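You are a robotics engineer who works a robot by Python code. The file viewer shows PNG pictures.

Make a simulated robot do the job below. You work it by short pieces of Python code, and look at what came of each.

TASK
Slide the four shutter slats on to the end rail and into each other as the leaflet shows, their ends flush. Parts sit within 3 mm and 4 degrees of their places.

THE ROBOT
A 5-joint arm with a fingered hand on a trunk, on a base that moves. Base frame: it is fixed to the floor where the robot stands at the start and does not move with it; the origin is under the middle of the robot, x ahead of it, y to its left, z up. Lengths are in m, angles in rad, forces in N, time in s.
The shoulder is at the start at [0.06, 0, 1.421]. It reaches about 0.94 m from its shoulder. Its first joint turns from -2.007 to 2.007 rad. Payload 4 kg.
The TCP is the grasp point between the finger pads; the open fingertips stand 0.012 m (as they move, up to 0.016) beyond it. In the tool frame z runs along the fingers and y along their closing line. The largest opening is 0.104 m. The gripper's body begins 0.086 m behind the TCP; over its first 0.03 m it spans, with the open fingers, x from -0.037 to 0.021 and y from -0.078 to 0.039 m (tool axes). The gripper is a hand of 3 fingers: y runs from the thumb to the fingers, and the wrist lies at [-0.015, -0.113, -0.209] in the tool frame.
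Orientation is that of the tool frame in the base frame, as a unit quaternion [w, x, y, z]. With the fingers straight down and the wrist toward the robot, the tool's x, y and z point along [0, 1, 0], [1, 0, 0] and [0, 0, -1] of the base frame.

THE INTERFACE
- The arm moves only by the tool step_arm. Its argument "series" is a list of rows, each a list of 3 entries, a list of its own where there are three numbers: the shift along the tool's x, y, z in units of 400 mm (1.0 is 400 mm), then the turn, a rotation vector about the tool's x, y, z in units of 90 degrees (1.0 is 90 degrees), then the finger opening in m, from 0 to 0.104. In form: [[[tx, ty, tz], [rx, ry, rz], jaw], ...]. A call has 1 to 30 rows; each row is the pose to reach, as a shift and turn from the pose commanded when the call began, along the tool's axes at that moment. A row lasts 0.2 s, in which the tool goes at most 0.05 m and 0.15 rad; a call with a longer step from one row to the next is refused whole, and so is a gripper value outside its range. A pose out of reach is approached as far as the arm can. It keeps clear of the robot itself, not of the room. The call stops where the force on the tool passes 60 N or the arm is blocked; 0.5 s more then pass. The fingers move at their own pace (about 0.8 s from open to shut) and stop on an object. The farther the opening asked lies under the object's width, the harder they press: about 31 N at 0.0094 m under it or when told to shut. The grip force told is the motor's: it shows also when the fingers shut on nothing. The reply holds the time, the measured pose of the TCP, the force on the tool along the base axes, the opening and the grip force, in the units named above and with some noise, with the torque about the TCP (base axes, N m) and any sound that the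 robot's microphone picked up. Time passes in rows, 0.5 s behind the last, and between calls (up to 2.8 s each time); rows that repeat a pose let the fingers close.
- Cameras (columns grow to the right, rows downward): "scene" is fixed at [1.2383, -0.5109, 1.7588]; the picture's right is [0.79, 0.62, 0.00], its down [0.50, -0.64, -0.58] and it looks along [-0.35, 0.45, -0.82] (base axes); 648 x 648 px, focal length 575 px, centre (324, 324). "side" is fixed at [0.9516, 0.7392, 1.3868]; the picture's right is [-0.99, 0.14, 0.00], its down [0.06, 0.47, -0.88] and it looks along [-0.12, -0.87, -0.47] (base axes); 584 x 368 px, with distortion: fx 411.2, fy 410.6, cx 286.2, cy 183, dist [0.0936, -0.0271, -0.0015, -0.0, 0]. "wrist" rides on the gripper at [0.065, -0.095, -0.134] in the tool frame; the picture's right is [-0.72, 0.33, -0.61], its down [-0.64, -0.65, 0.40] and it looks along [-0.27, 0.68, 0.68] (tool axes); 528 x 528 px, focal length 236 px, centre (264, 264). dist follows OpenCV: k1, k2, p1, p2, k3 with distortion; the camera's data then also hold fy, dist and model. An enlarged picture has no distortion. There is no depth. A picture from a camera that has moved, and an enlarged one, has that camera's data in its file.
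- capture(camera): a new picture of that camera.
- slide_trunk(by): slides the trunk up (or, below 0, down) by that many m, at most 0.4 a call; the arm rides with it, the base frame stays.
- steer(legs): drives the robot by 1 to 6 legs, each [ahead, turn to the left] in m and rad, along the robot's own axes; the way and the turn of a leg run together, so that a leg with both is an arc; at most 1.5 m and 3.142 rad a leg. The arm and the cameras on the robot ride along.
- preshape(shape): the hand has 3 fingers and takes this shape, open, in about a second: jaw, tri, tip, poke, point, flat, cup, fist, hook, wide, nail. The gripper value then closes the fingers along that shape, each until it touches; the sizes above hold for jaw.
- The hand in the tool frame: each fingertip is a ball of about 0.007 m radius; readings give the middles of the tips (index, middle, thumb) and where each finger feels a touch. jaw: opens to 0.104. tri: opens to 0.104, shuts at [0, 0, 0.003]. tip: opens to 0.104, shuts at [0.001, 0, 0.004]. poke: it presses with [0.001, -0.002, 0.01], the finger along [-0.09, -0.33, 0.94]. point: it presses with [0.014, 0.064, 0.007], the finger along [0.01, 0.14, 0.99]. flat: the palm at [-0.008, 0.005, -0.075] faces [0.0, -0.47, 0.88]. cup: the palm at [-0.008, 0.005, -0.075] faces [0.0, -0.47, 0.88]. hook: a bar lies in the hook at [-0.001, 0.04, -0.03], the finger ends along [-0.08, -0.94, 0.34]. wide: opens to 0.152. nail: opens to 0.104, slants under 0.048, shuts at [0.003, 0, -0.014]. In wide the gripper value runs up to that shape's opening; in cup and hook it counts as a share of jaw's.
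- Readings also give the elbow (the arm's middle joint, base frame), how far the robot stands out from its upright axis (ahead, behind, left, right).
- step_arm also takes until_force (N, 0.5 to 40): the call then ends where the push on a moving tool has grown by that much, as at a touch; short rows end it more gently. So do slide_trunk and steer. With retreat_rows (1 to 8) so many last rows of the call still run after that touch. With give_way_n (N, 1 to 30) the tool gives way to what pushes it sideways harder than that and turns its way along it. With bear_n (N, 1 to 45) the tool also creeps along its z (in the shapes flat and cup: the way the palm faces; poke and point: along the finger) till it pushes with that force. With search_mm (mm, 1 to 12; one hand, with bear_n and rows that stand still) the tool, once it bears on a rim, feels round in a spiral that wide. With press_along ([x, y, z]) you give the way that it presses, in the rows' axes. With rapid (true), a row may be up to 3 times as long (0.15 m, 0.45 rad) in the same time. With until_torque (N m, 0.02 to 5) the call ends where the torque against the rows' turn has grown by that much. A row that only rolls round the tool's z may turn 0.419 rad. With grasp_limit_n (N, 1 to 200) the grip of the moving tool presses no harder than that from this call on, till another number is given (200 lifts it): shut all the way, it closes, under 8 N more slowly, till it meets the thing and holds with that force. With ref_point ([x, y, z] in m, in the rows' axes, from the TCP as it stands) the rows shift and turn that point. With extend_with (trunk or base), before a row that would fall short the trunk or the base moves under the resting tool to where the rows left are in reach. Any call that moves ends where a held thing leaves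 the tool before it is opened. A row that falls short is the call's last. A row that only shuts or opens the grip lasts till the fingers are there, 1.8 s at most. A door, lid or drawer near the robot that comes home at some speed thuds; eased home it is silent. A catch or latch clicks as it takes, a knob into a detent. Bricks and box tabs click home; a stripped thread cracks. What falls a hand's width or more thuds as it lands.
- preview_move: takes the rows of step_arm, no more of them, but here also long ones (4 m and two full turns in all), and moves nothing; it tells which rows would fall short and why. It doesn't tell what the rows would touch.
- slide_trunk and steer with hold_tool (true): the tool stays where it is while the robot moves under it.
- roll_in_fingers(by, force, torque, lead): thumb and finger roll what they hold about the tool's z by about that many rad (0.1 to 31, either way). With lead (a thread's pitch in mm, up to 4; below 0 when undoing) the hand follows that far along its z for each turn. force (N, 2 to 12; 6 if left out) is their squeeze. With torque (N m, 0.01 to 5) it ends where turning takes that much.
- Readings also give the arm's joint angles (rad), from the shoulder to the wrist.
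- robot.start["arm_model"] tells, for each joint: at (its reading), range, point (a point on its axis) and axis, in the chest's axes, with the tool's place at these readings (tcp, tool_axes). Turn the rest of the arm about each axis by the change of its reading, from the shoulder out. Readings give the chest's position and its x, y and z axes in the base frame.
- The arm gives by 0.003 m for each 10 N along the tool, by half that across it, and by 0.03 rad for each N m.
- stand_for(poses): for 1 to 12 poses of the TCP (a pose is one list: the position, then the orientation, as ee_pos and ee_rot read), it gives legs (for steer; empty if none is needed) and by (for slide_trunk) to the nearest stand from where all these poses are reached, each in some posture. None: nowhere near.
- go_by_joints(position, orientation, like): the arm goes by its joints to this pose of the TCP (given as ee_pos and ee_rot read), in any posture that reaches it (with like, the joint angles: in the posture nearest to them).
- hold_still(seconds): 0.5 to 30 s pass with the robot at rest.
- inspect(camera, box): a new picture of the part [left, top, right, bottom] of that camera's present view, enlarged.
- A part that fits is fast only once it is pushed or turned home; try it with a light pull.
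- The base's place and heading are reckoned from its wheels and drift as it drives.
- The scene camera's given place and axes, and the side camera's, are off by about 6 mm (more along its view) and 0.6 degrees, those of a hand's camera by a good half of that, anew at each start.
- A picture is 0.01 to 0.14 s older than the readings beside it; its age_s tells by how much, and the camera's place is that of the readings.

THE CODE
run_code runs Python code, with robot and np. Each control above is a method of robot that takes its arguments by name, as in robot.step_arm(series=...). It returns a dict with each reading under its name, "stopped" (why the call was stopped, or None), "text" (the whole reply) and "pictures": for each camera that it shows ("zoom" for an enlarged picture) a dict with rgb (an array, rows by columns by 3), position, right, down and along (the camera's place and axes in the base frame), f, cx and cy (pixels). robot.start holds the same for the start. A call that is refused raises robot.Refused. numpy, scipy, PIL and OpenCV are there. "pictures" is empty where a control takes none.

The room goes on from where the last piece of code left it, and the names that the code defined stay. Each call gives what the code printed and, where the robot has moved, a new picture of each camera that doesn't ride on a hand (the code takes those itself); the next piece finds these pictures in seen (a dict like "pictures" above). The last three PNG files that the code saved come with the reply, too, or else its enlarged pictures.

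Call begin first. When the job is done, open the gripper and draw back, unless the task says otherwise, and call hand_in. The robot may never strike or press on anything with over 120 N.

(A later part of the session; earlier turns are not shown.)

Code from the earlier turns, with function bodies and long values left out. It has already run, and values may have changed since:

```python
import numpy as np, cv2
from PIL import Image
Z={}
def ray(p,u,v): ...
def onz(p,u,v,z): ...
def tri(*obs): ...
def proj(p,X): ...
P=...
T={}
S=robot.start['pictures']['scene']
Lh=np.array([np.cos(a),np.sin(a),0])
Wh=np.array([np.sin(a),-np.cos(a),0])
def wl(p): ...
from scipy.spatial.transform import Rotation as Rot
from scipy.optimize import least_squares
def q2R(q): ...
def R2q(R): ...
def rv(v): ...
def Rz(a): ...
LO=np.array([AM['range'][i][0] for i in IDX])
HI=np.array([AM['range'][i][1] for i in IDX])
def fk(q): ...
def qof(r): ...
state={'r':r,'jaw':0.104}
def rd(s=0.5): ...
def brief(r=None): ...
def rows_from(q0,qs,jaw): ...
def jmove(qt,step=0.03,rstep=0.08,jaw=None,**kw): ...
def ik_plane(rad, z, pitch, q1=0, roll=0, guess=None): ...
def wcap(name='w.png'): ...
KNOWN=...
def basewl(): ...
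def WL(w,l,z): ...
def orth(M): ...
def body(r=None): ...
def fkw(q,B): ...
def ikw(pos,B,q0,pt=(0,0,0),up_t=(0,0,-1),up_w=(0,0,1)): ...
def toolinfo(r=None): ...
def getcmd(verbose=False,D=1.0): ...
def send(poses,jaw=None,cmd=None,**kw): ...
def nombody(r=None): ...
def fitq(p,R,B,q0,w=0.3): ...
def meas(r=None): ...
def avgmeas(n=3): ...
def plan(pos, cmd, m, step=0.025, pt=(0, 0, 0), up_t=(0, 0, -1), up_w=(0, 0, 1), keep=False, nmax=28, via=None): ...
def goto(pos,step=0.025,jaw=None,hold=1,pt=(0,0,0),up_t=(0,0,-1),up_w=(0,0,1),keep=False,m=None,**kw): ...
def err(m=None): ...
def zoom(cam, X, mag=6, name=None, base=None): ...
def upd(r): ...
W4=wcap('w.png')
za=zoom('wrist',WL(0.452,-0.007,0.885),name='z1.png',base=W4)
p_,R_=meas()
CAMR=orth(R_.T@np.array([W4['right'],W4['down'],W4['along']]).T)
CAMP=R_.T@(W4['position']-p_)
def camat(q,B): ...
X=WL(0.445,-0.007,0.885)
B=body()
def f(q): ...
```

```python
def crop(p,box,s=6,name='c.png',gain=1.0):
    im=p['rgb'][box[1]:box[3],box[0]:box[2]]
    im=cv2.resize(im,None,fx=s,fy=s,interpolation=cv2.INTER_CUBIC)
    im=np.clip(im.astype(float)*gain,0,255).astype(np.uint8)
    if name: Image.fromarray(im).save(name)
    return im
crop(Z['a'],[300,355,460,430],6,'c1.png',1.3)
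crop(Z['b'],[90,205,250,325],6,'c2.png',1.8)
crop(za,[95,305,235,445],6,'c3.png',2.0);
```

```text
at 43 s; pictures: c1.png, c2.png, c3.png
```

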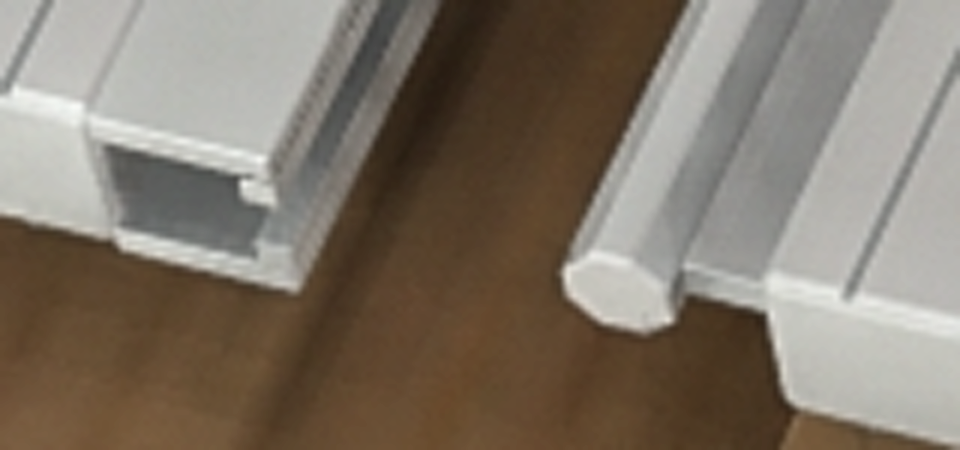

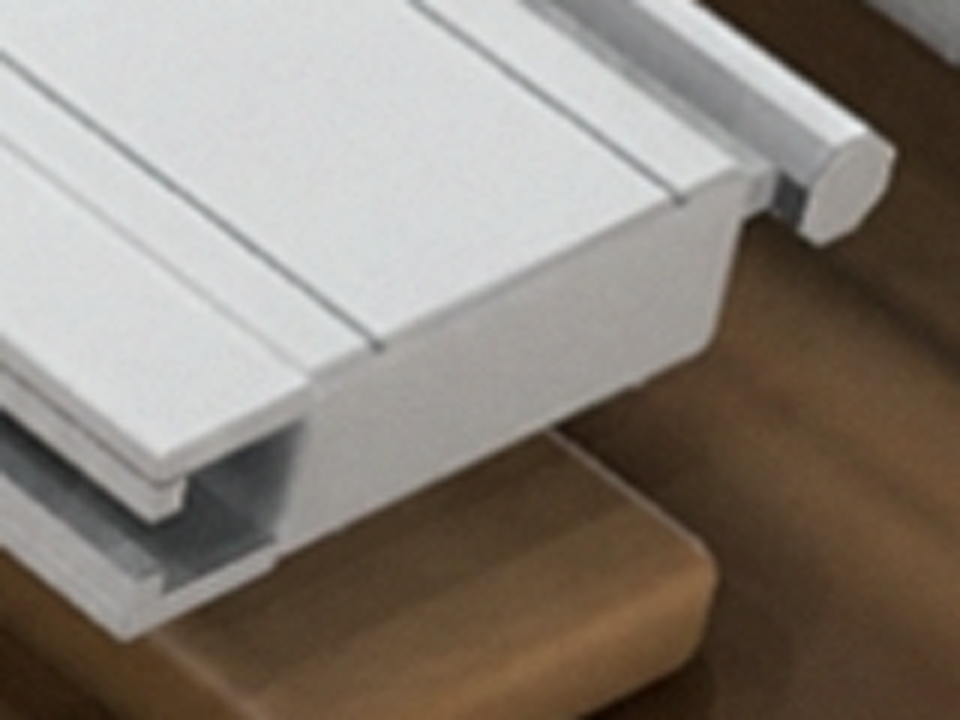

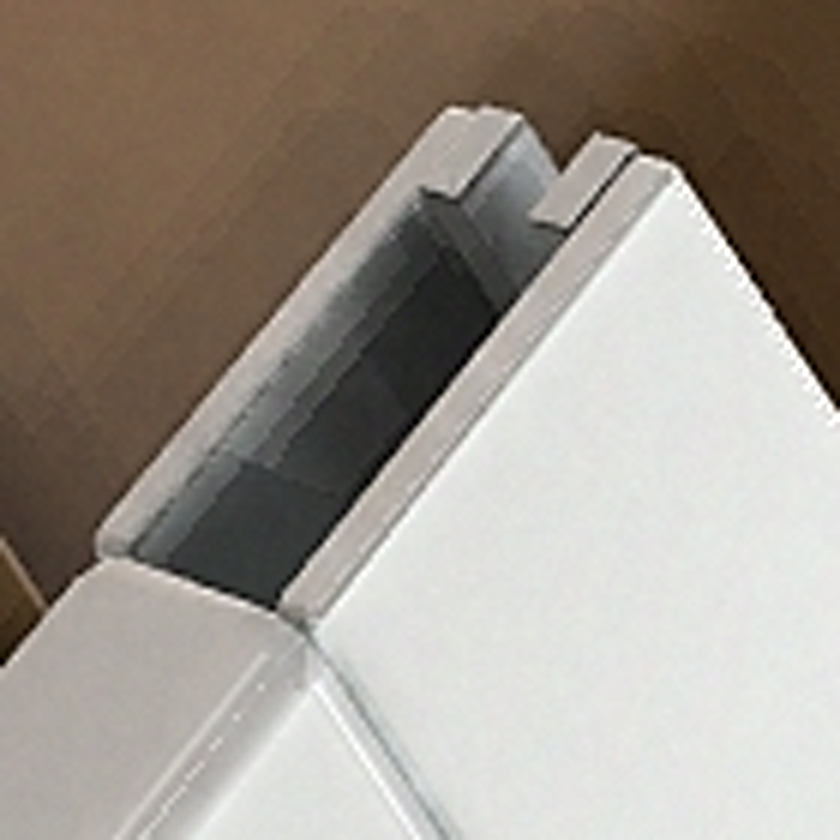

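```python
ims=[]
for box in [[75,240,183,348],[30,300,138,408],[0,370,108,478],[30,450,138,558],[90,300,198,408],[75,385,183,493]]:
    z=robot.inspect(camera='scene',box=box)['pictures']['zoom'];ims.append(np.rot90(z['rgb'],-1))
Image.fromarray(np.hstack(ims[:2])).save('l1.png');Image.fromarray(np.hstack(ims[2:4])).save('l2.png');Image.fromarray(np.hstack(ims[4:])).save('l3.png')
```

```text
at 43 s; pictures: l1.png, l2.png, l3.png
```

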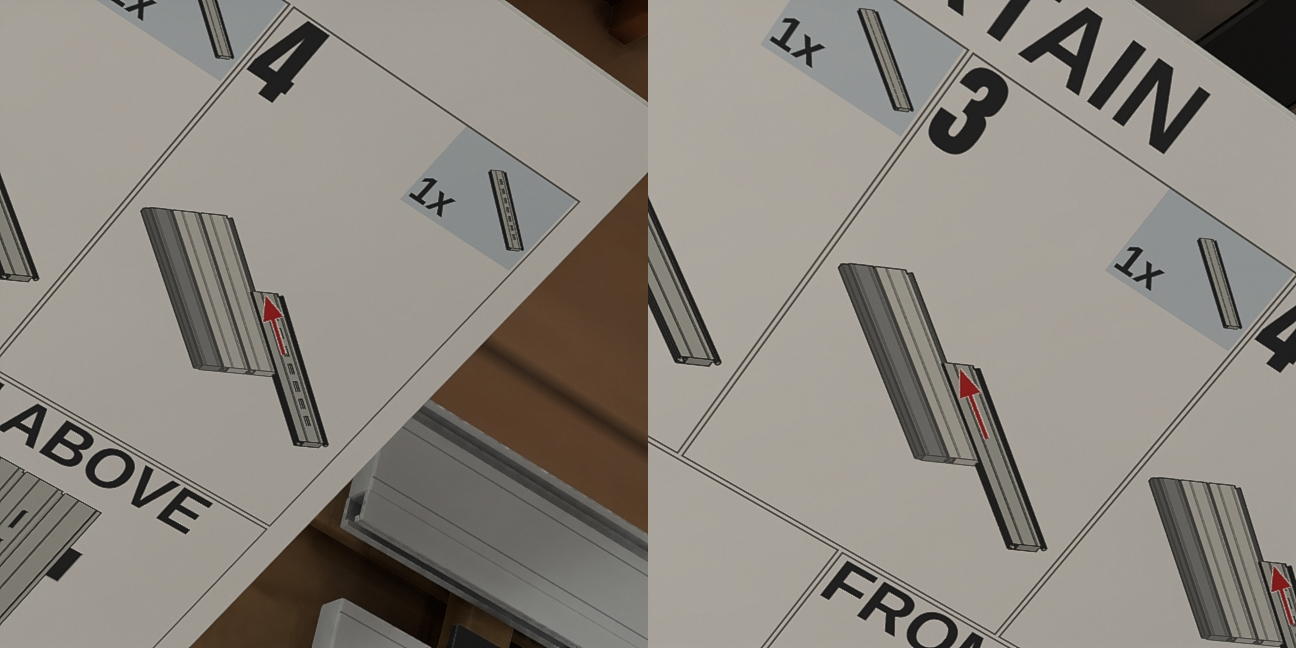

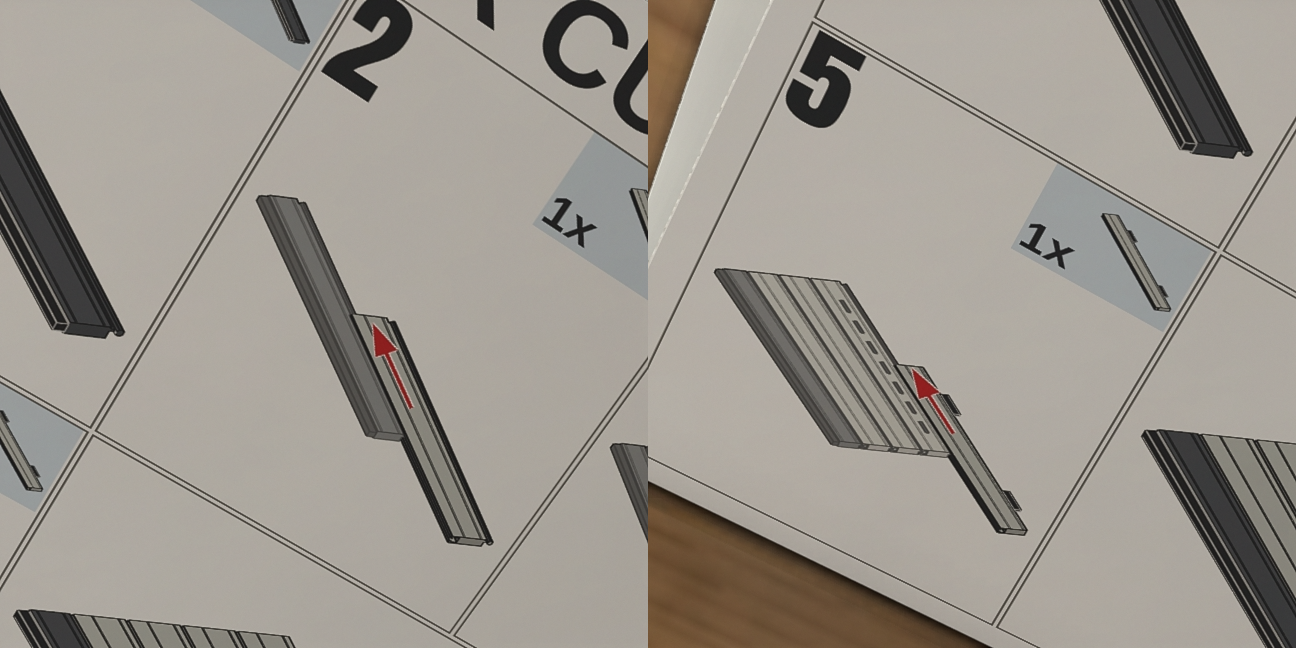

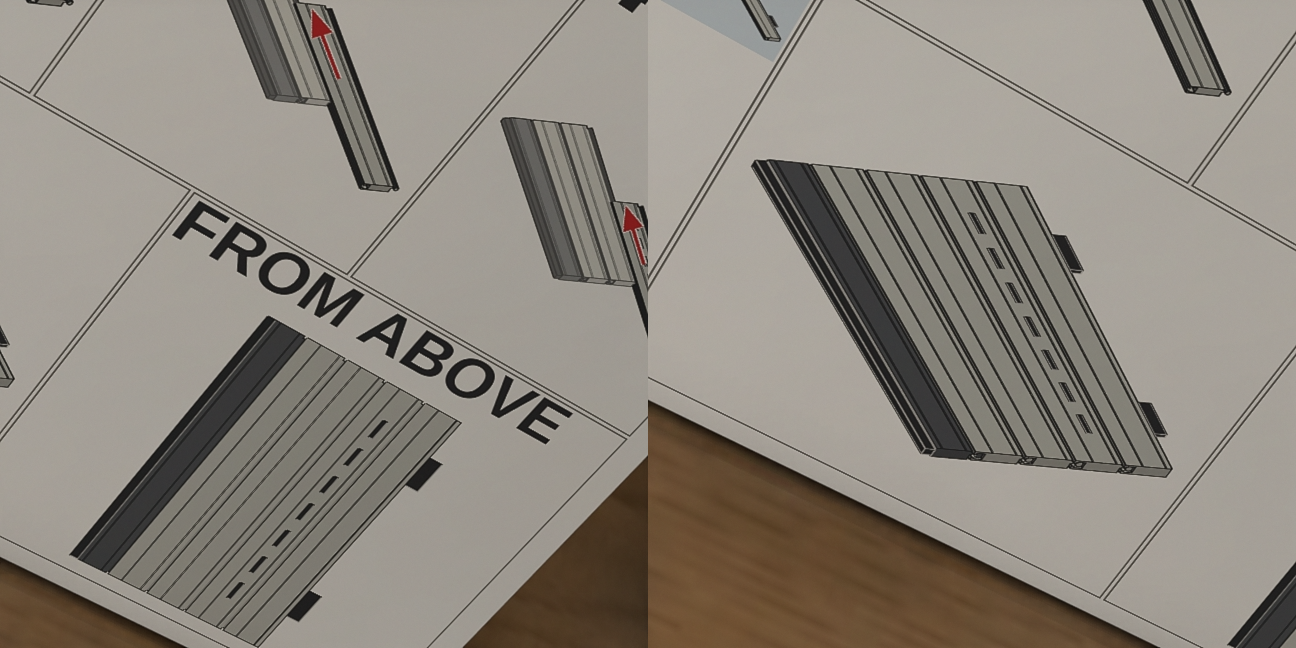

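```python
def onl(p,u,v,l):
    o,d=ray(p,u,v); return o+d*(l-o@Lh)/(d@Lh)
def show(p,org,s,pts,l,ref):
    out={k:wl(onl(p,org[0]+x/s,org[1]+y/s,l)) for k,(x,y) in pts.items()}
    for k,v in out.items(): print('  ',k,np.round((v-out[ref])[[0,2]]*1000,2))
print('scene p2 near')
show(Z['a'],(300,355),6,{'TR':(268,160),'BR':(298,293),'TL':(88,118),'BL':(118,247),'inTL':(105,145),'inBL':(122,228),'inBR':(257,258),'lipT in':(240,175),'lipT inB':(245,200),'lipT outB':(275,207),'lipB inT':(257,240),'line':(8,92)},-0.3393,'TR')
print('scene slot near')
show(Z['a'],(300,355),6,{'bodyT':(768,272),'bodyB':(790,405),'beadL':(563,275),'beadR':(677,305),'beadT':(610,252),'beadB':(635,333),'line':(848,297)},-0.3393,'bodyT')
print('side slot far')
show(Z['b'],(90,205),6,{'TR':(160,455),'BR':(128,641),'TL':(312,378),'BL':(275,562),'inTL':(305,415),'inBL':(273,538),'inBR':(163,593),'lipT in':(188,478),'lipT inB':(183,508),'lipT outB':(152,523),'lipB inT':(165,570),'line1':(382,350),'line2':(686,205),'bodyT':(745,170),'bodyB':(712,348),'bead far':(893,165),'bead near':(803,215),'beadT':(850,135),'beadB':(838,238)},-0.0045,'TR')
crop(Z['c'],[195,195,375,300],5,'c1.png',2.5);crop(Z['f'],[185,400,385,490],5,'c2.png',2.5);
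```

```text
scene p2 near
   TR [0. 0.]
   BR [ -0.01 -11.78]
   TL [-10.37  -0.32]
   BL [-10.41 -11.74]
   inTL [-9.72 -2.44]
   inBL [-9.89 -9.84]
   inBR [-2.03 -9.45]
   lipT in [-1.91 -2.06]
   lipT inB [-1.95 -4.28]
   lipT outB [-0.22 -4.22]
   lipB inT [-1.78 -7.75]
   line [-14.88   0.23]
scene slot near
   bodyT [0. 0.]
   bodyB [ -0.24 -11.9 ]
   beadL [-12.33  -5.08]
   beadR [-5.84 -5.2 ]
   beadT [-9.21 -1.84]
   beadB [-8.71 -8.81]
   line [ 4.48 -0.45]
side slot far
   TR [0. 0.]
   BR [ -0.74 -11.96]
   TL [-9.9   0.48]
   BL [-10.32 -11.23]
   inTL [-10.02  -1.87]
   inBL [-9.76 -9.47]
   inBR [-2.52 -9.73]
   lipT in [-2.44 -2.49]
   lipT inB [-2.57 -4.42]
   lipT outB [-0.54 -4.47]
   lipB inT [-2.28 -8.18]
   line1 [-14.63   0.18]
   line2 [-35.05   0.53]
   bodyT [-38.94   1.08]
   bodyB [-39.8  -10.53]
   bead far [-50.4   -3.43]
   bead near [-44.32  -4.02]
   beadT [-46.43   0.13]
   beadB [-47.52  -6.84]
at 43 s; pictures: c1.png, c2.png
```

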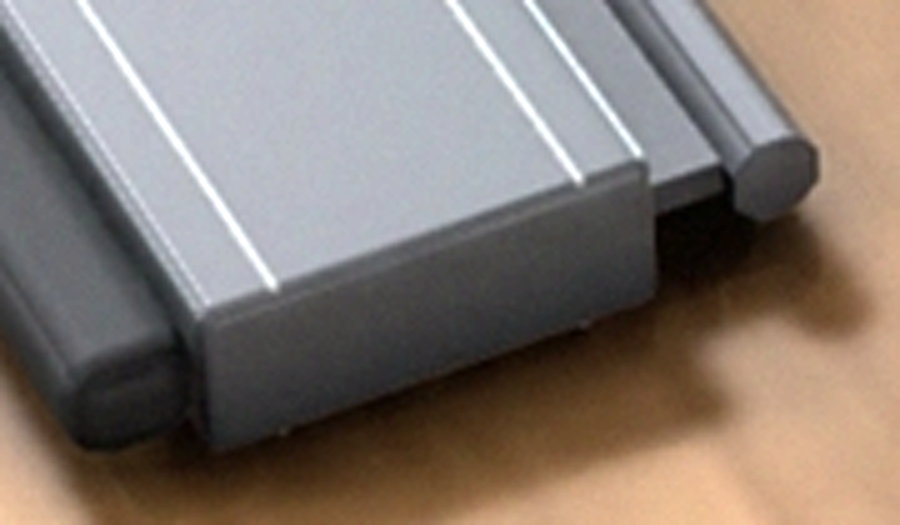

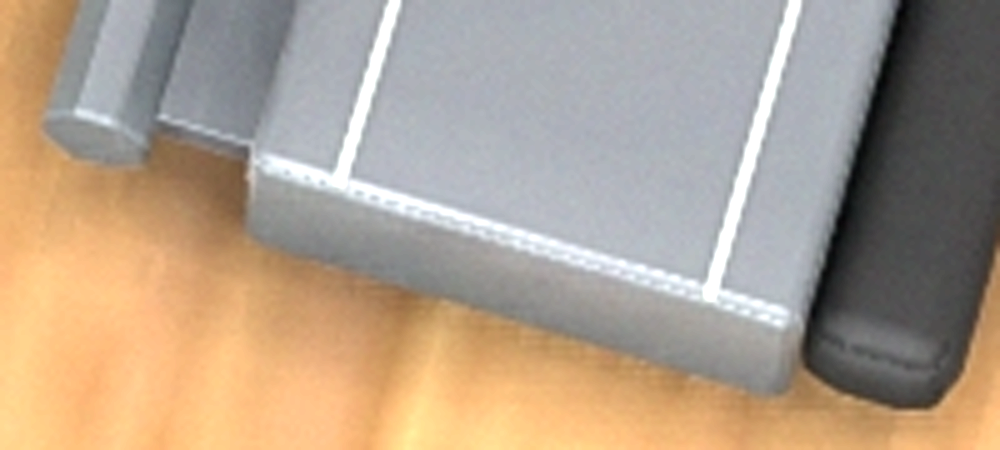

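```python
goto(WL(0.48,-0.10,0.98));
goto(WL(0.436,-0.174,0.94),jaw=0.056,hold=4);rd();goto(WL(0.436,-0.174,0.93));m=avgmeas(2);brief();err(m)
print(state['r']['fingertips'])
def tipsw(m=None):
    p,R=m or meas();return p+np.array(state['r']['fingertips'])@R.T
print([wl(t) for t in tipsw(m)])
X=m[0]+[0,0,-0.02]
h1=zoom('scene',X,name='z1.png');h2=zoom('side',X,name='z2.png');h3=zoom('wrist',X,mag=2,name='z3.png');H1=(h1,h2,h3,m,tipsw(m))
```

```text
t 48.8 stop None wl [ 0.4356 -0.1755  0.9303] q [ 0.637  1.4    1.881 -0.777  0.028] F [-0.07, -0.15, -0.02] gap 0.0553 0.1 base [0.0477, -0.2401, 1.006] tilt [-0.0171, 0.0106] trunk 0.008
   err mm [-0.4 -1.5  0.3] yaw -1.21 x.z 0.0007 y.z 0.0044 meas-cmd [-1.9 15.9  1.5] [-6.1 -8.1  3.6]
[[0.0057, 0.0357, 0.0038], [-0.0109, 0.0353, 0.0035], [-0.0003, -0.036, 0.003]]
[array([ 0.4715, -0.1705,  0.9267]), array([ 0.4707, -0.1871,  0.9269]), array([ 0.3997, -0.175 ,  0.9271])]
at 49 s; pictures: scene, side, z1.png, z2.png, z3.png
```

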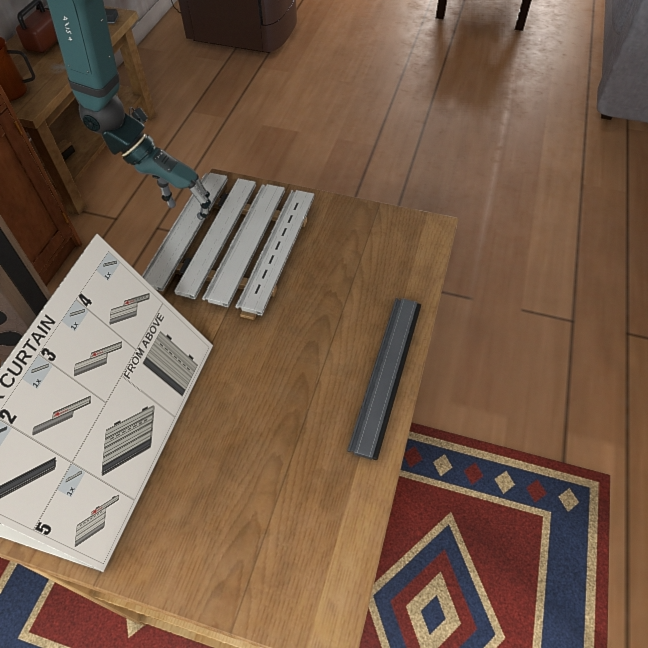

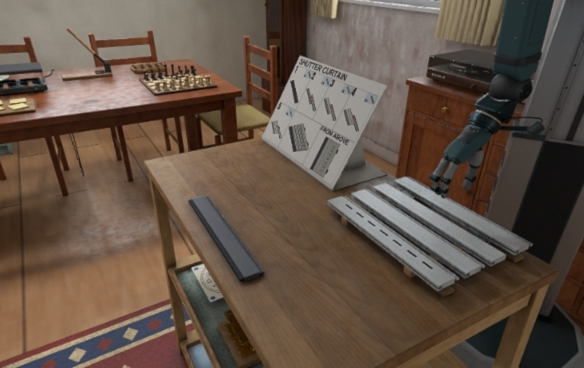

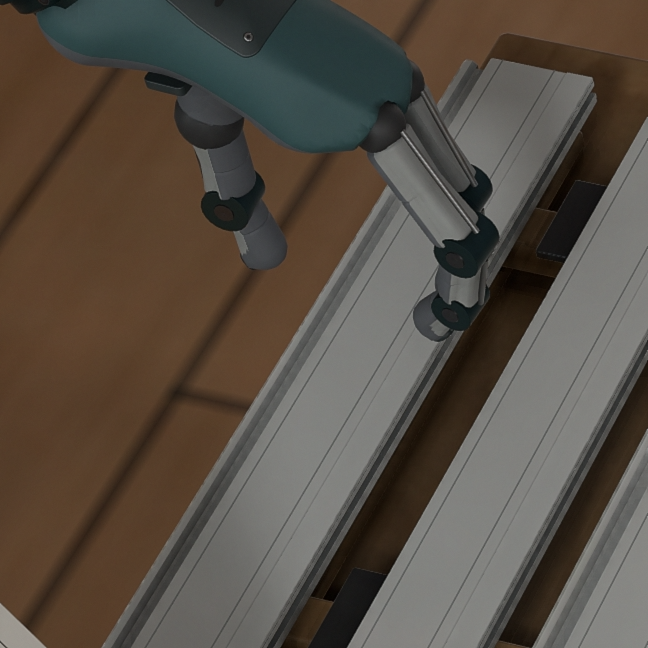

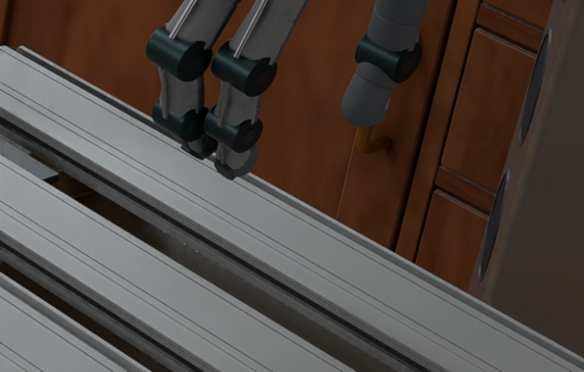

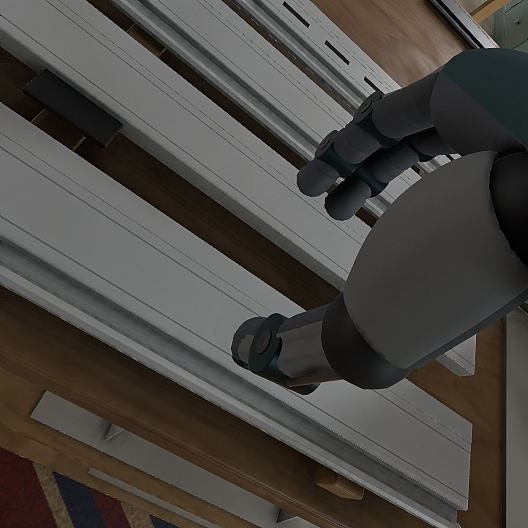

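```python
CAL={'scene':np.zeros(6),'side':np.zeros(6),'wrist':np.zeros(6)}
def camname(p):
    if np.allclose(p['position'],S['position']): return 'scene'
    if np.allclose(p['position'],robot.start['pictures']['side']['position']): return 'side'
    return 'wrist'
def cal(p,x=None):
    if p.get('caled'): return p
    x=CAL[camname(p)] if x is None else x
    Rc=orth(np.array([p['right'],p['down'],p['along']]).T);R2=Rc@rv(x[3:])
    q=dict(p);q.update(position=p['position']+Rc@x[:3],right=R2[:,0],down=R2[:,1],along=R2[:,2],caled=True);return q
print('pred scene',proj(h1,H1[4]),'\npred side',proj(h2,H1[4]),'\npred wrist',proj(h3,H1[4]))
tipobs=[(h1,H1[4][2],263,246),(h1,H1[4][1],435,319),(h2,H1[4][2],363,106),(h2,H1[4][0],236,159),(h2,H1[4][1],200,140)]
keys=list(P.keys())
def res(x):
    cs={'scene':x[:6],'side':x[6:12]};off=x[12:15];zs,zr=x[15:17];pts=x[17:].reshape(-1,2);out=[]
    for k,xy in zip(keys,pts):
        X=np.r_[xy,zr if k.startswith('rail') else zs]
        for p,u,v in P[k]: out+=list((proj(cal(p,cs[camname(p)]),X)-[u,v])/1.5)
    for p,X,u,v in tipobs: out+=list((proj(cal(p,cs[camname(p)]),X+off)-[u,v])/2)
    for c in cs.values(): out+=list(c[:3]/[0.005,0.005,0.01])+list(c[3:]/0.007)
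    out+=list(off/[0.006,0.006,0.001])
    return np.array(out)
x0=np.r_[np.zeros(15),0.889,0.863,np.array([T[k][:2] for k in keys]).ravel()]
s=least_squares(res,x0,x_scale=1e-3);x=s.x
print('cost',s.cost,'\nscene',x[:6],'\nside',x[6:12],'\noff',wl(x[12:15]),'z',x[15:17]);print(np.round(s.fun,1))
for k,xy in zip(keys,x[17:].reshape(-1,2)): print(k,wl(np.r_[xy,0]))
```

```text
pred scene [[416.2544 299.6565]
 [393.7581 331.648 ]
 [218.8063 264.1852]] 
pred side [[242.6125 178.0615]
 [208.8715 156.6607]
 [371.195  124.5838]] 
pred wrist [[308.2372 177.3688]
 [336.227  202.1108]
 [250.1927 343.2107]]
cost 14.400558486864908 
scene [-0.002  -0.0025 -0.0006 -0.008  -0.01   -0.0031] 
side [-0.0012  0.0023 -0.0024 -0.003   0.      0.0011] 
off [ 0.001 -0.003  0.   ] z [0.8767 0.8533]
[-0.2  0.2 -0.   0.3  0.7 -1.  -0.  -1.1 -0.1  0.5  0.3  0.7 -0.3 -0.6 -0.7 -0.2 -0.3  0.5  0.1  0.5  0.5 -0.4  0.1 -0.8  0.1  0.7  0.5  0.6  0.
 -0.5 -0.4 -0.7 -0.4 -0.  -0.2  0.5 -0.2 -0.  -0.1  0.3  0.   0.6  0.4  0.6 -0.4 -1.1 -1.1 -0.3  0.3  1.1  0.6 -0.  -0.1 -0.7 -0.5 -0.5 -0.4  0.8
  0.2  1.   0.3 -0.2  0.1 -1.   0.3  0.2  0.5  0.1 -0.6  1.3  0.7 -1.2  0.1  0.3 -0.6  0.3  0.7 -0.7 -0.4 -0.5 -0.1 -1.1 -1.4 -0.4 -0.2  0.5 -0.2
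 -0.4  0.   0.2  0.3 -0.4  0. ]
slot far chan [ 0.6537 -0.0087  0.    ]
slot far beadside [ 0.6127 -0.0096  0.    ]
slot near chan [ 0.6588 -0.3461  0.    ]
slot near beadside [ 0.6178 -0.347   0.    ]
p2 far chan [ 0.5842 -0.01    0.    ]
p2 far beadside [ 0.5429 -0.0111  0.    ]
p2 near chan [ 0.5892 -0.3467  0.    ]
p2 near beadside [ 0.5482 -0.3478  0.    ]
tab far chan [ 0.5145 -0.0109  0.    ]
tab far bs [ 0.4735 -0.0125  0.    ]
tab near chan [ 0.52   -0.3479  0.    ]
tab near bs [ 0.4785 -0.3485  0.    ]
p1 far chan [ 0.4459 -0.0127  0.    ]
rail far bs [ 0.9045 -0.2171  0.    ]
rail far rub [ 0.935  -0.2176  0.    ]
rail near bs [ 0.9018 -0.554   0.    ]
rail near rub [ 0.9324 -0.554   0.    ]
at 49 s; pictures: none, as the robot has not moved
```

```python
CAL['scene']=x[:6].copy();CAL['side']=x[6:12].copy();OFF=x[12:15].copy();ZS,ZR=x[15:17]
S0=S;SIDE0=robot.start['pictures']['side']
from scipy.ndimage import map_coordinates,gaussian_filter1d,gaussian_filter
def sample(p,X):
    p=cal(p);uv=proj(p,X);g=p['rgb'].astype(float)
    out=np.stack([map_coordinates(g[...,c],[uv[...,1]-0.5,uv[...,0]-0.5],order=1,cval=np.nan) for c in range(3)],-1)
    return out
def ortho(p,z,wr,lr,res=0.0001,yaw=0):
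    ws=np.arange(wr[0],wr[1],res);ls=np.arange(lr[1],lr[0],-res)
    Wg,Lg=np.meshgrid(ws,ls)
    X=Wg[...,None]*Wh+Lg[...,None]*Lh+np.array([0,0,z])
    return sample(p,X),ws,ls
def showortho(p,z,wr,lr,res=0.0001,name='o.png',gain=1.6,tick=0.005,marks=()):
    im,ws,ls=ortho(p,z,wr,lr,res);im=np.clip(np.nan_to_num(im)*gain,0,255).astype(np.uint8).copy()
    for w in np.arange(np.ceil(wr[0]/tick)*tick,wr[1],tick):
        u=int(round((w-wr[0])/res));cv2.line(im,(u,0),(u,10),(255,255,0),1)
        if int(round(w/tick))%2==0: cv2.putText(im,'%d'%round(w*1000),(u-12,24),0,0.4,(255,255,0),1)
    for l in np.arange(np.ceil(lr[0]/tick)*tick,lr[1],tick):
        v=int(round((lr[1]-l)/res));cv2.line(im,(0,v),(10,v),(255,255,0),1)
        if int(round(l/tick))%2==0: cv2.putText(im,'%d'%round(l*1000),(12,v+4),0,0.4,(255,255,0),1)
    for w,l in marks: cv2.drawMarker(im,(int(round((w-wr[0])/res)),int(round((lr[1]-l)/res))),(255,0,0),cv2.MARKER_CROSS,14,1)
    if name: Image.fromarray(im).save(name)
    return im
def profile(p,z,w0,l0,slope=0,half=0.03,hl=0.008,res=0.00005):
    ws=np.arange(-half,half,res);ls=np.linspace(-hl,hl,41)
    Wg,Lg=np.meshgrid(ws,ls)
    X=(w0+Wg+slope*Lg)[...,None]*Wh+(l0+Lg)[...,None]*Lh+np.array([0,0,z])
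    return w0+ws,np.nanmean(sample(p,X).mean(-1),0)
def ridgeresp(g,sign,res=0.00005,sig=0.00025):
    return -sign*gaussian_filter1d(np.nan_to_num(g,nan=np.nanmean(g)),sig/res,order=2)*(sig/res)**2
def linepair(p,z,w0,l0,sign,slope=0,half=0.008,hl=0.008,sep=0.0208):
    # the two thin lines on a body's top; w0 = the guess of their middle
    ws,g=profile(p,z,w0,l0,slope,half+0.014,hl);r=ridgeresp(g,sign);k=int(round(sep/2/0.00005))
    from scipy.ndimage import maximum_filter1d
    rm=maximum_filter1d(r,17);sc=np.minimum(rm[:-2*k],rm[2*k:]);c=ws[k:-k];sc[np.abs(c-w0)>half]=-1e9
    i=np.argmax(gaussian_filter1d(np.maximum(sc,-5),3))+k;out=[]
    for j in (i-k,i+k):
        jj=j-18+np.argmax(r[j-18:j+19]);out.append((ws[jj],r[jj]))
    return out[0][0],out[1][0],min(out[0][1],out[1][1])
import warnings;warnings.filterwarnings('ignore')
print('rail');
for nm,l in [('e',-0.23),('e',-0.27),('e',-0.31),('c',-0.23),('c',-0.27),('c',-0.31),('f',-0.46),('f',-0.54),('h',-0.46),('h',-0.54)]:
    a,b,q=linepair(Z[nm],ZR,0.919,l,+1,slope=0.008);print(nm,l,round(a*1000,2),round(b*1000,2),round((b-a)*1000,2),round(q,1))
print('slats')
for w0 in (0.629,0.56,0.49):
  for nm,l in [('d',-0.025),('b',-0.025),('a',-0.335),('g',-0.335)]:
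    a,b,q=linepair(Z[nm],ZS,w0-0.015*l,l,-1,slope=-0.015);print(w0,nm,l,round(a*1000,2),round(b*1000,2),round((b-a)*1000,2),round(q,1))
i1=showortho(Z['e'],ZR,(0.885,0.95),(-0.245,-0.205),name=None,gain=2.5);i2=showortho(Z['c'],ZR,(0.885,0.95),(-0.245,-0.205),name=None,gain=2.5)
Image.fromarray(np.vstack([i1,i2])).save('o1.png')
i1=showortho(Z['a'],ZS,(0.53,0.67),(-0.365,-0.325),res=0.00013,name=None,gain=1.3);i2=showortho(Z['g'],ZS,(0.53,0.67),(-0.365,-0.325),res=0.00013,name=None,gain=1.3)
Image.fromarray(np.vstack([i1,i2])).save('o2.png')
```

```text
rail
e -0.23 908.85 930.1 21.25 15.3
e -0.27 908.55 929.8 21.25 15.7
e -0.31 908.25 929.5 21.25 16.1
c -0.23 908.65 929.9 21.25 9.4
c -0.27 908.4 929.65 21.25 8.6
c -0.31 908.15 929.4 21.25 8.2
f -0.46 907.15 928.45 21.3 18.5
f -0.54 906.6 927.85 21.25 20.4
h -0.46 907.1 928.35 21.25 4.9
h -0.54 906.6 927.85 21.25 5.6
slats
0.629 d -0.025 617.48 638.73 21.25 12.2
0.629 b -0.025 617.18 638.38 21.2 7.5
0.629 a -0.335 622.13 643.38 21.25 12.6
0.629 g -0.335 621.73 642.98 21.25 4.6
0.56 d -0.025 547.93 569.23 21.3 11.8
0.56 b -0.025 547.73 568.93 21.2 6.4
0.56 a -0.335 552.58 573.83 21.25 12.2
0.56 g -0.335 552.33 573.53 21.2 5.3
0.49 d -0.025 478.43 499.68 21.25 10.9
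0.49 b -0.025 478.33 499.53 21.2 5.1
0.49 a -0.335 483.08 504.33 21.25 9.4
0.49 g -0.335 482.83 504.08 21.25 5.1
at 49 s; pictures: o1.png, o2.png
```

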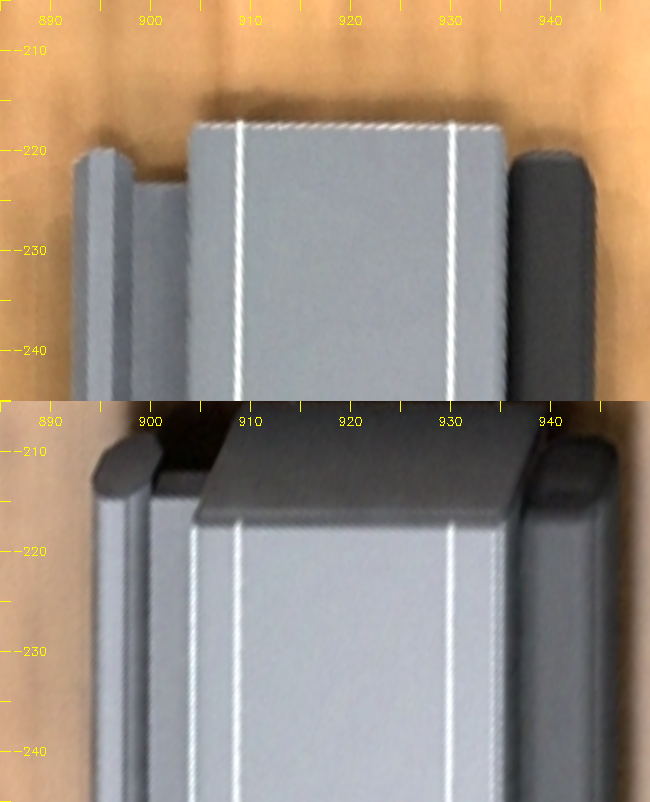

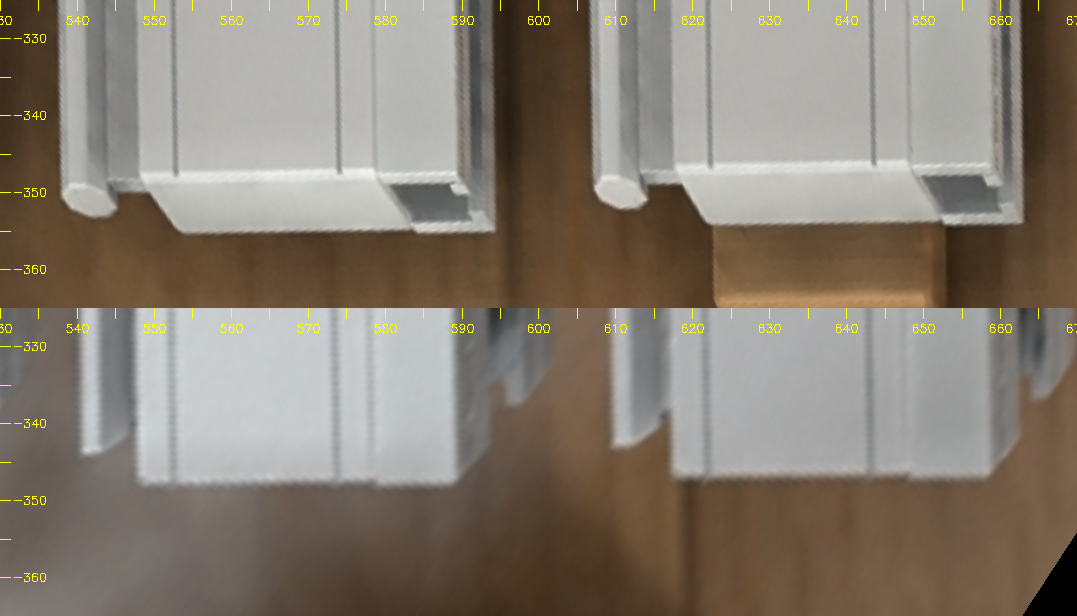

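```python
def endview(p,c,l,ztop,slope=0,wr=(-0.034,0.032),zr=(-0.015,0.003),res=0.00005,gain=1.4):
    ws=np.arange(wr[0],wr[1],res);zs=np.arange(zr[1],zr[0],-res);Wg,Zg=np.meshgrid(ws,zs)
    X=(c+Wg)[...,None]*Wh+(l-slope*Wg)[...,None]*Lh+(ztop+Zg)[...,None]*np.array([0,0,1.])
    im=np.clip(np.nan_to_num(sample(p,X))*gain,0,255).astype(np.uint8).copy()
    for w in np.arange(np.ceil(wr[0]*1000),wr[1]*1000):
        u=int(round((w/1000-wr[0])/res));cv2.line(im,(u,0),(u,14 if w%5==0 else 6),(255,255,0),1)
        if w%5==0: cv2.putText(im,'%d'%w,(u-10,28),0,0.45,(255,255,0),1)
    for z in np.arange(np.ceil(zr[0]*1000),zr[1]*1000):
        v=int(round((zr[1]-z/1000)/res));cv2.line(im,(0,v),(14 if z%6==0 else 6,v),(255,255,0),1)
    return im
i1=endview(Z['a'],0.56339,-0.3477,ZS,-0.015);i2=endview(Z['b'],0.5581,-0.0102,ZS,-0.015,gain=2);i3=endview(Z['c'],0.9194,-0.2168,ZR,0.0073,gain=3)
Image.fromarray(np.vstack([i1,i2,i3])).save('o1.png')
```

```text
at 49 s; pictures: o1.png
```

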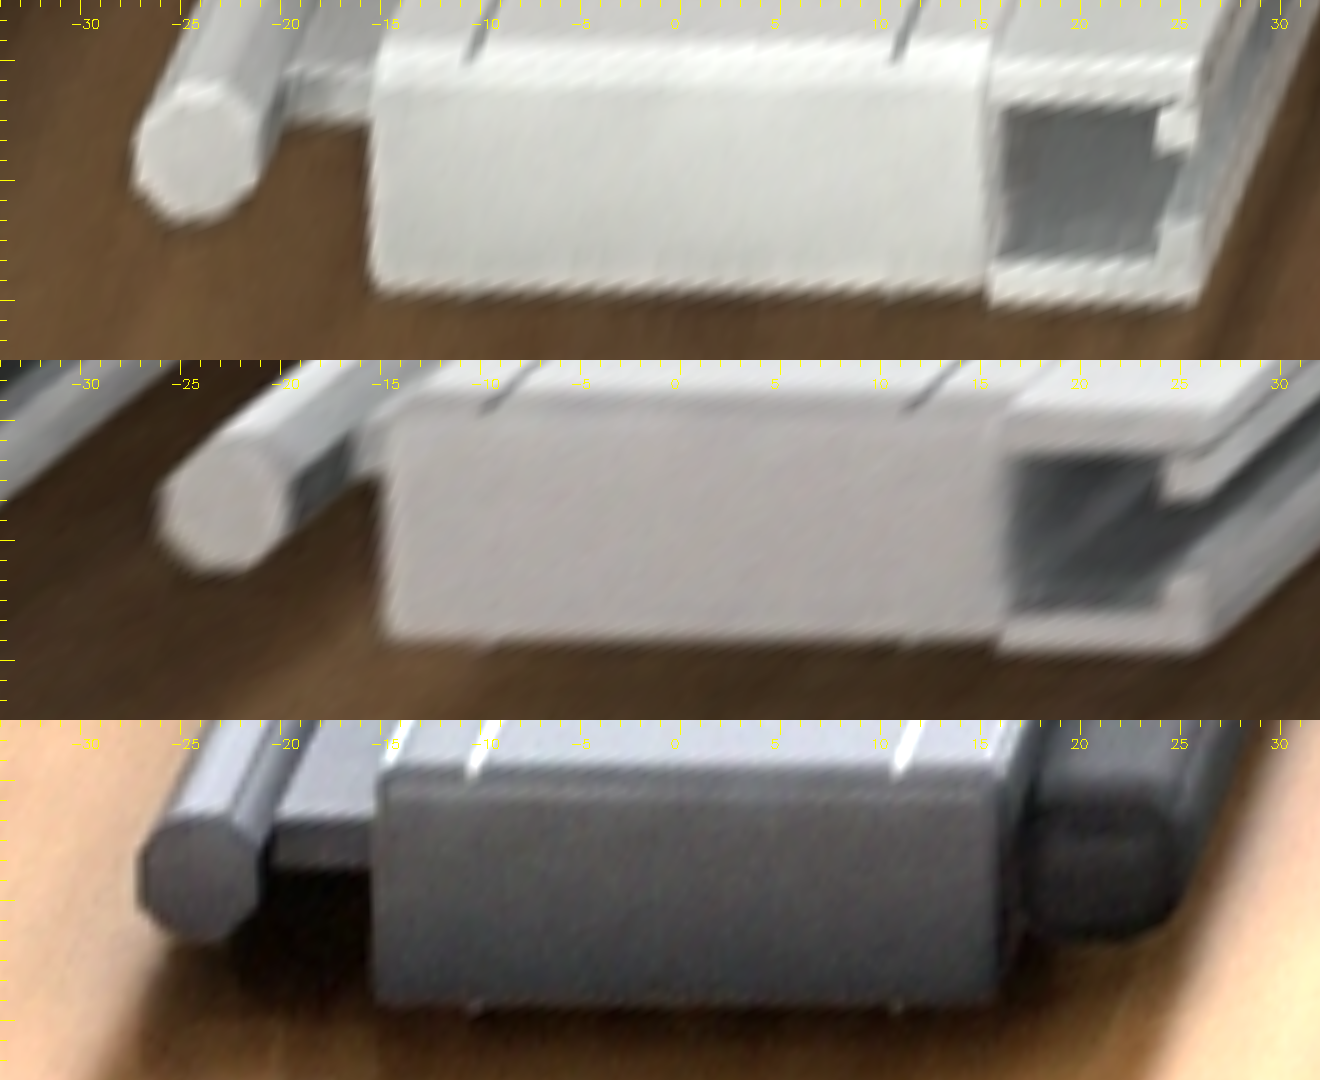

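```python
def tipoverlay(p,tips,box=110,s=3,gain=1.5,rad=(0.007,0.007,0.008)):
    pc=cal(p);uv=proj(pc,tips);c=uv.mean(0)
    h,w=p['rgb'].shape[:2]
    l=int(max(0,uv[:,0].min()-45));t=int(max(0,uv[:,1].min()-45));r_=int(min(w,uv[:,0].max()+45));b=int(min(h,uv[:,1].max()+45))
    im=crop(p,[l,t,r_,b],s,None,gain).copy()
    for X,(u,v),ra in zip(tips,uv,rad):
        rr=ra*pc['f']/((X-pc['position'])@pc['along'])
        cv2.circle(im,(int(((u-l)*s-0.5)*16),int(((v-t)*s-0.5)*16)),int(rr*s*16),(255,0,0),1,cv2.LINE_AA,4)
    return im
def stack(ims,name):
    w=max(i.shape[1] for i in ims)
    Image.fromarray(np.vstack([np.pad(i,((0,4),(0,w-i.shape[1]),(0,0))) for i in ims])).save(name)
def checktips(m=None,wrist=True):
    m=m or meas();t=tipsw(m)+OFF;X=t.mean(0)
    a=zoom('scene',X);b=zoom('side',X);stack([tipoverlay(a,t),tipoverlay(b,t)],'tips.png')
    if wrist: zoom('wrist',X-OFF,mag=3,name='wz.png')
    print('tips',[np.round(wl(k)*1000,1) for k in t]);return a,b
def tw(w,l,z): return WL(w,l,z)-OFF
goto(tw(0.4207,-0.179,0.900),jaw=0.060,hold=2);rd();err()
goto(tw(0.4207,-0.179,0.8800),step=0.005,until_force=4);m=avgmeas(2);brief();err(m)
a,b=checktips(m)
```

```text
err mm [ 1.8 -0.4 -1. ] yaw -1.05 x.z -0.0018 y.z -0.0061 meas-cmd [-0.1 15.2  0.6] [ -0.2 -10.3   0.7]
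t 52.6 stop None wl [ 0.4191 -0.1774  0.8811] q [ 0.637  1.546  1.785 -0.824  0.028] F [0.19, -0.14, 0.01] gap 0.0588 0.1 base [0.0477, -0.2401, 1.006] tilt [-0.0171, 0.0106] trunk 0.008
   err mm [-0.6 -1.4  1.1] yaw -1.21 x.z 0.0016 y.z -0.0012 meas-cmd [-0.9 14.1  1.4] [ 1.  -8.5  1.5]
tips [array([ 457.3, -175.2,  877.5]), array([ 456.7, -191.8,  876.5]), array([ 382.5, -179.5,  878. ])]
at 53 s; pictures: scene, side, tips.png, wz.png
```

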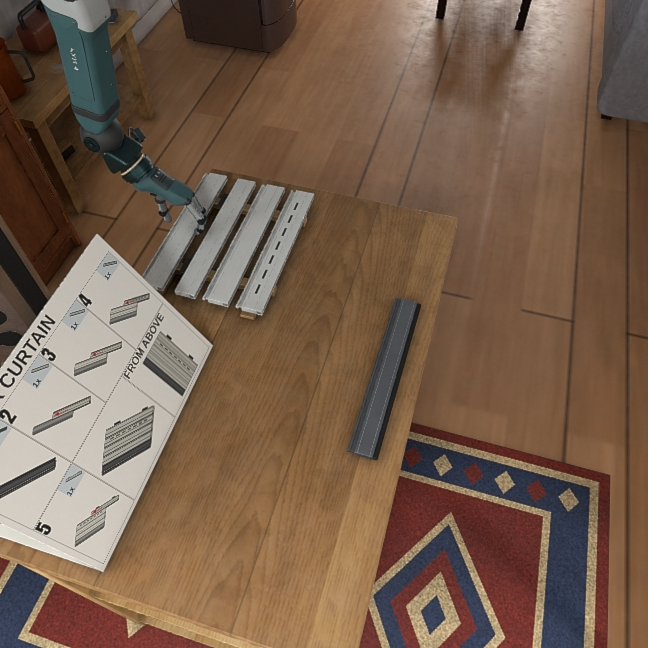

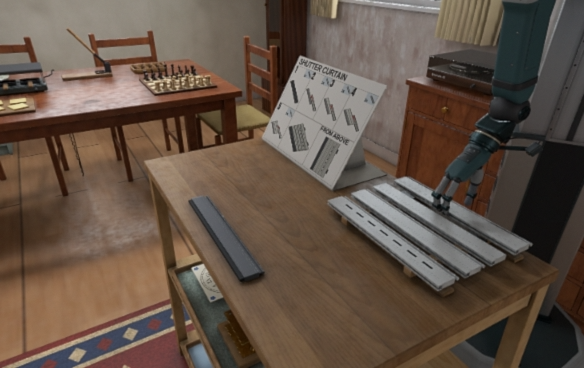

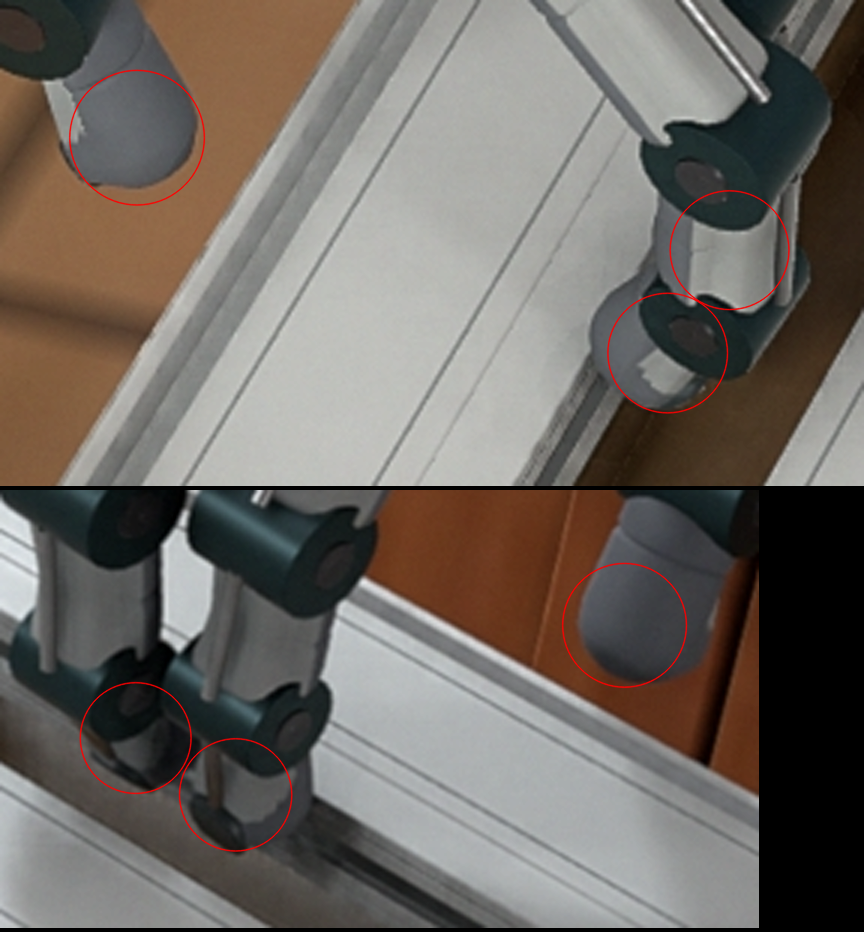

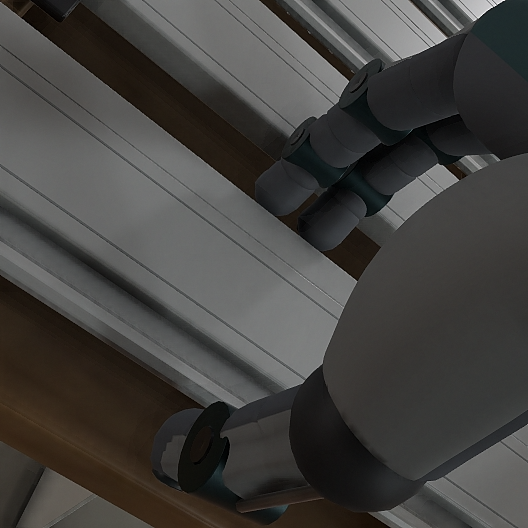

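```python
def shift3(a,b,X,da,db,s=3):
    ca,cb=cal(a),cal(b);ua=proj(ca,X)+np.array(da)/s;ub=proj(cb,X)+np.array(db)/s
    Y,e=tri((ca,*ua),(cb,*ub));print('shift wl mm',np.round(wl(Y-X)*1000,2),np.round(np.array(e)*1000,2));return Y-X
d=shift3(a,b,(tipsw(m)+OFF).mean(0),(-12,-11),(17,-3));OFF=OFF+d;print(wl(OFF))
goto(tw(0.4207,-0.180,ZS-0.0003),step=0.003,until_force=4,m=m);m=avgmeas(2);brief();err(m)
a,b=checktips(m)
```

```text
shift wl mm [-1.91  0.92  0.37] [0.01 0.01]
[-0.0009 -0.0021  0.0004]
t 54.6 stop None wl [ 0.4204 -0.1757  0.876 ] q [ 0.637  1.559  1.765 -0.815  0.028] F [-0.13, 0.24, 0.4] gap 0.0588 0.2 base [0.0477, -0.2401, 1.006] tilt [-0.0171, 0.0106] trunk 0.008
   err mm [-1.2  2.1 -0.1] yaw -1.21 x.z 0.0016 y.z -0.0012 meas-cmd [-2.  16.3  1.1] [ 2.3 -6.5  3. ]
tips [array([ 456.8, -172.6,  872.7]), array([ 456.2, -189.2,  871.8]), array([ 381.9, -177. ,  873.2])]
at 55 s; pictures: scene, side, tips.png, wz.png
```

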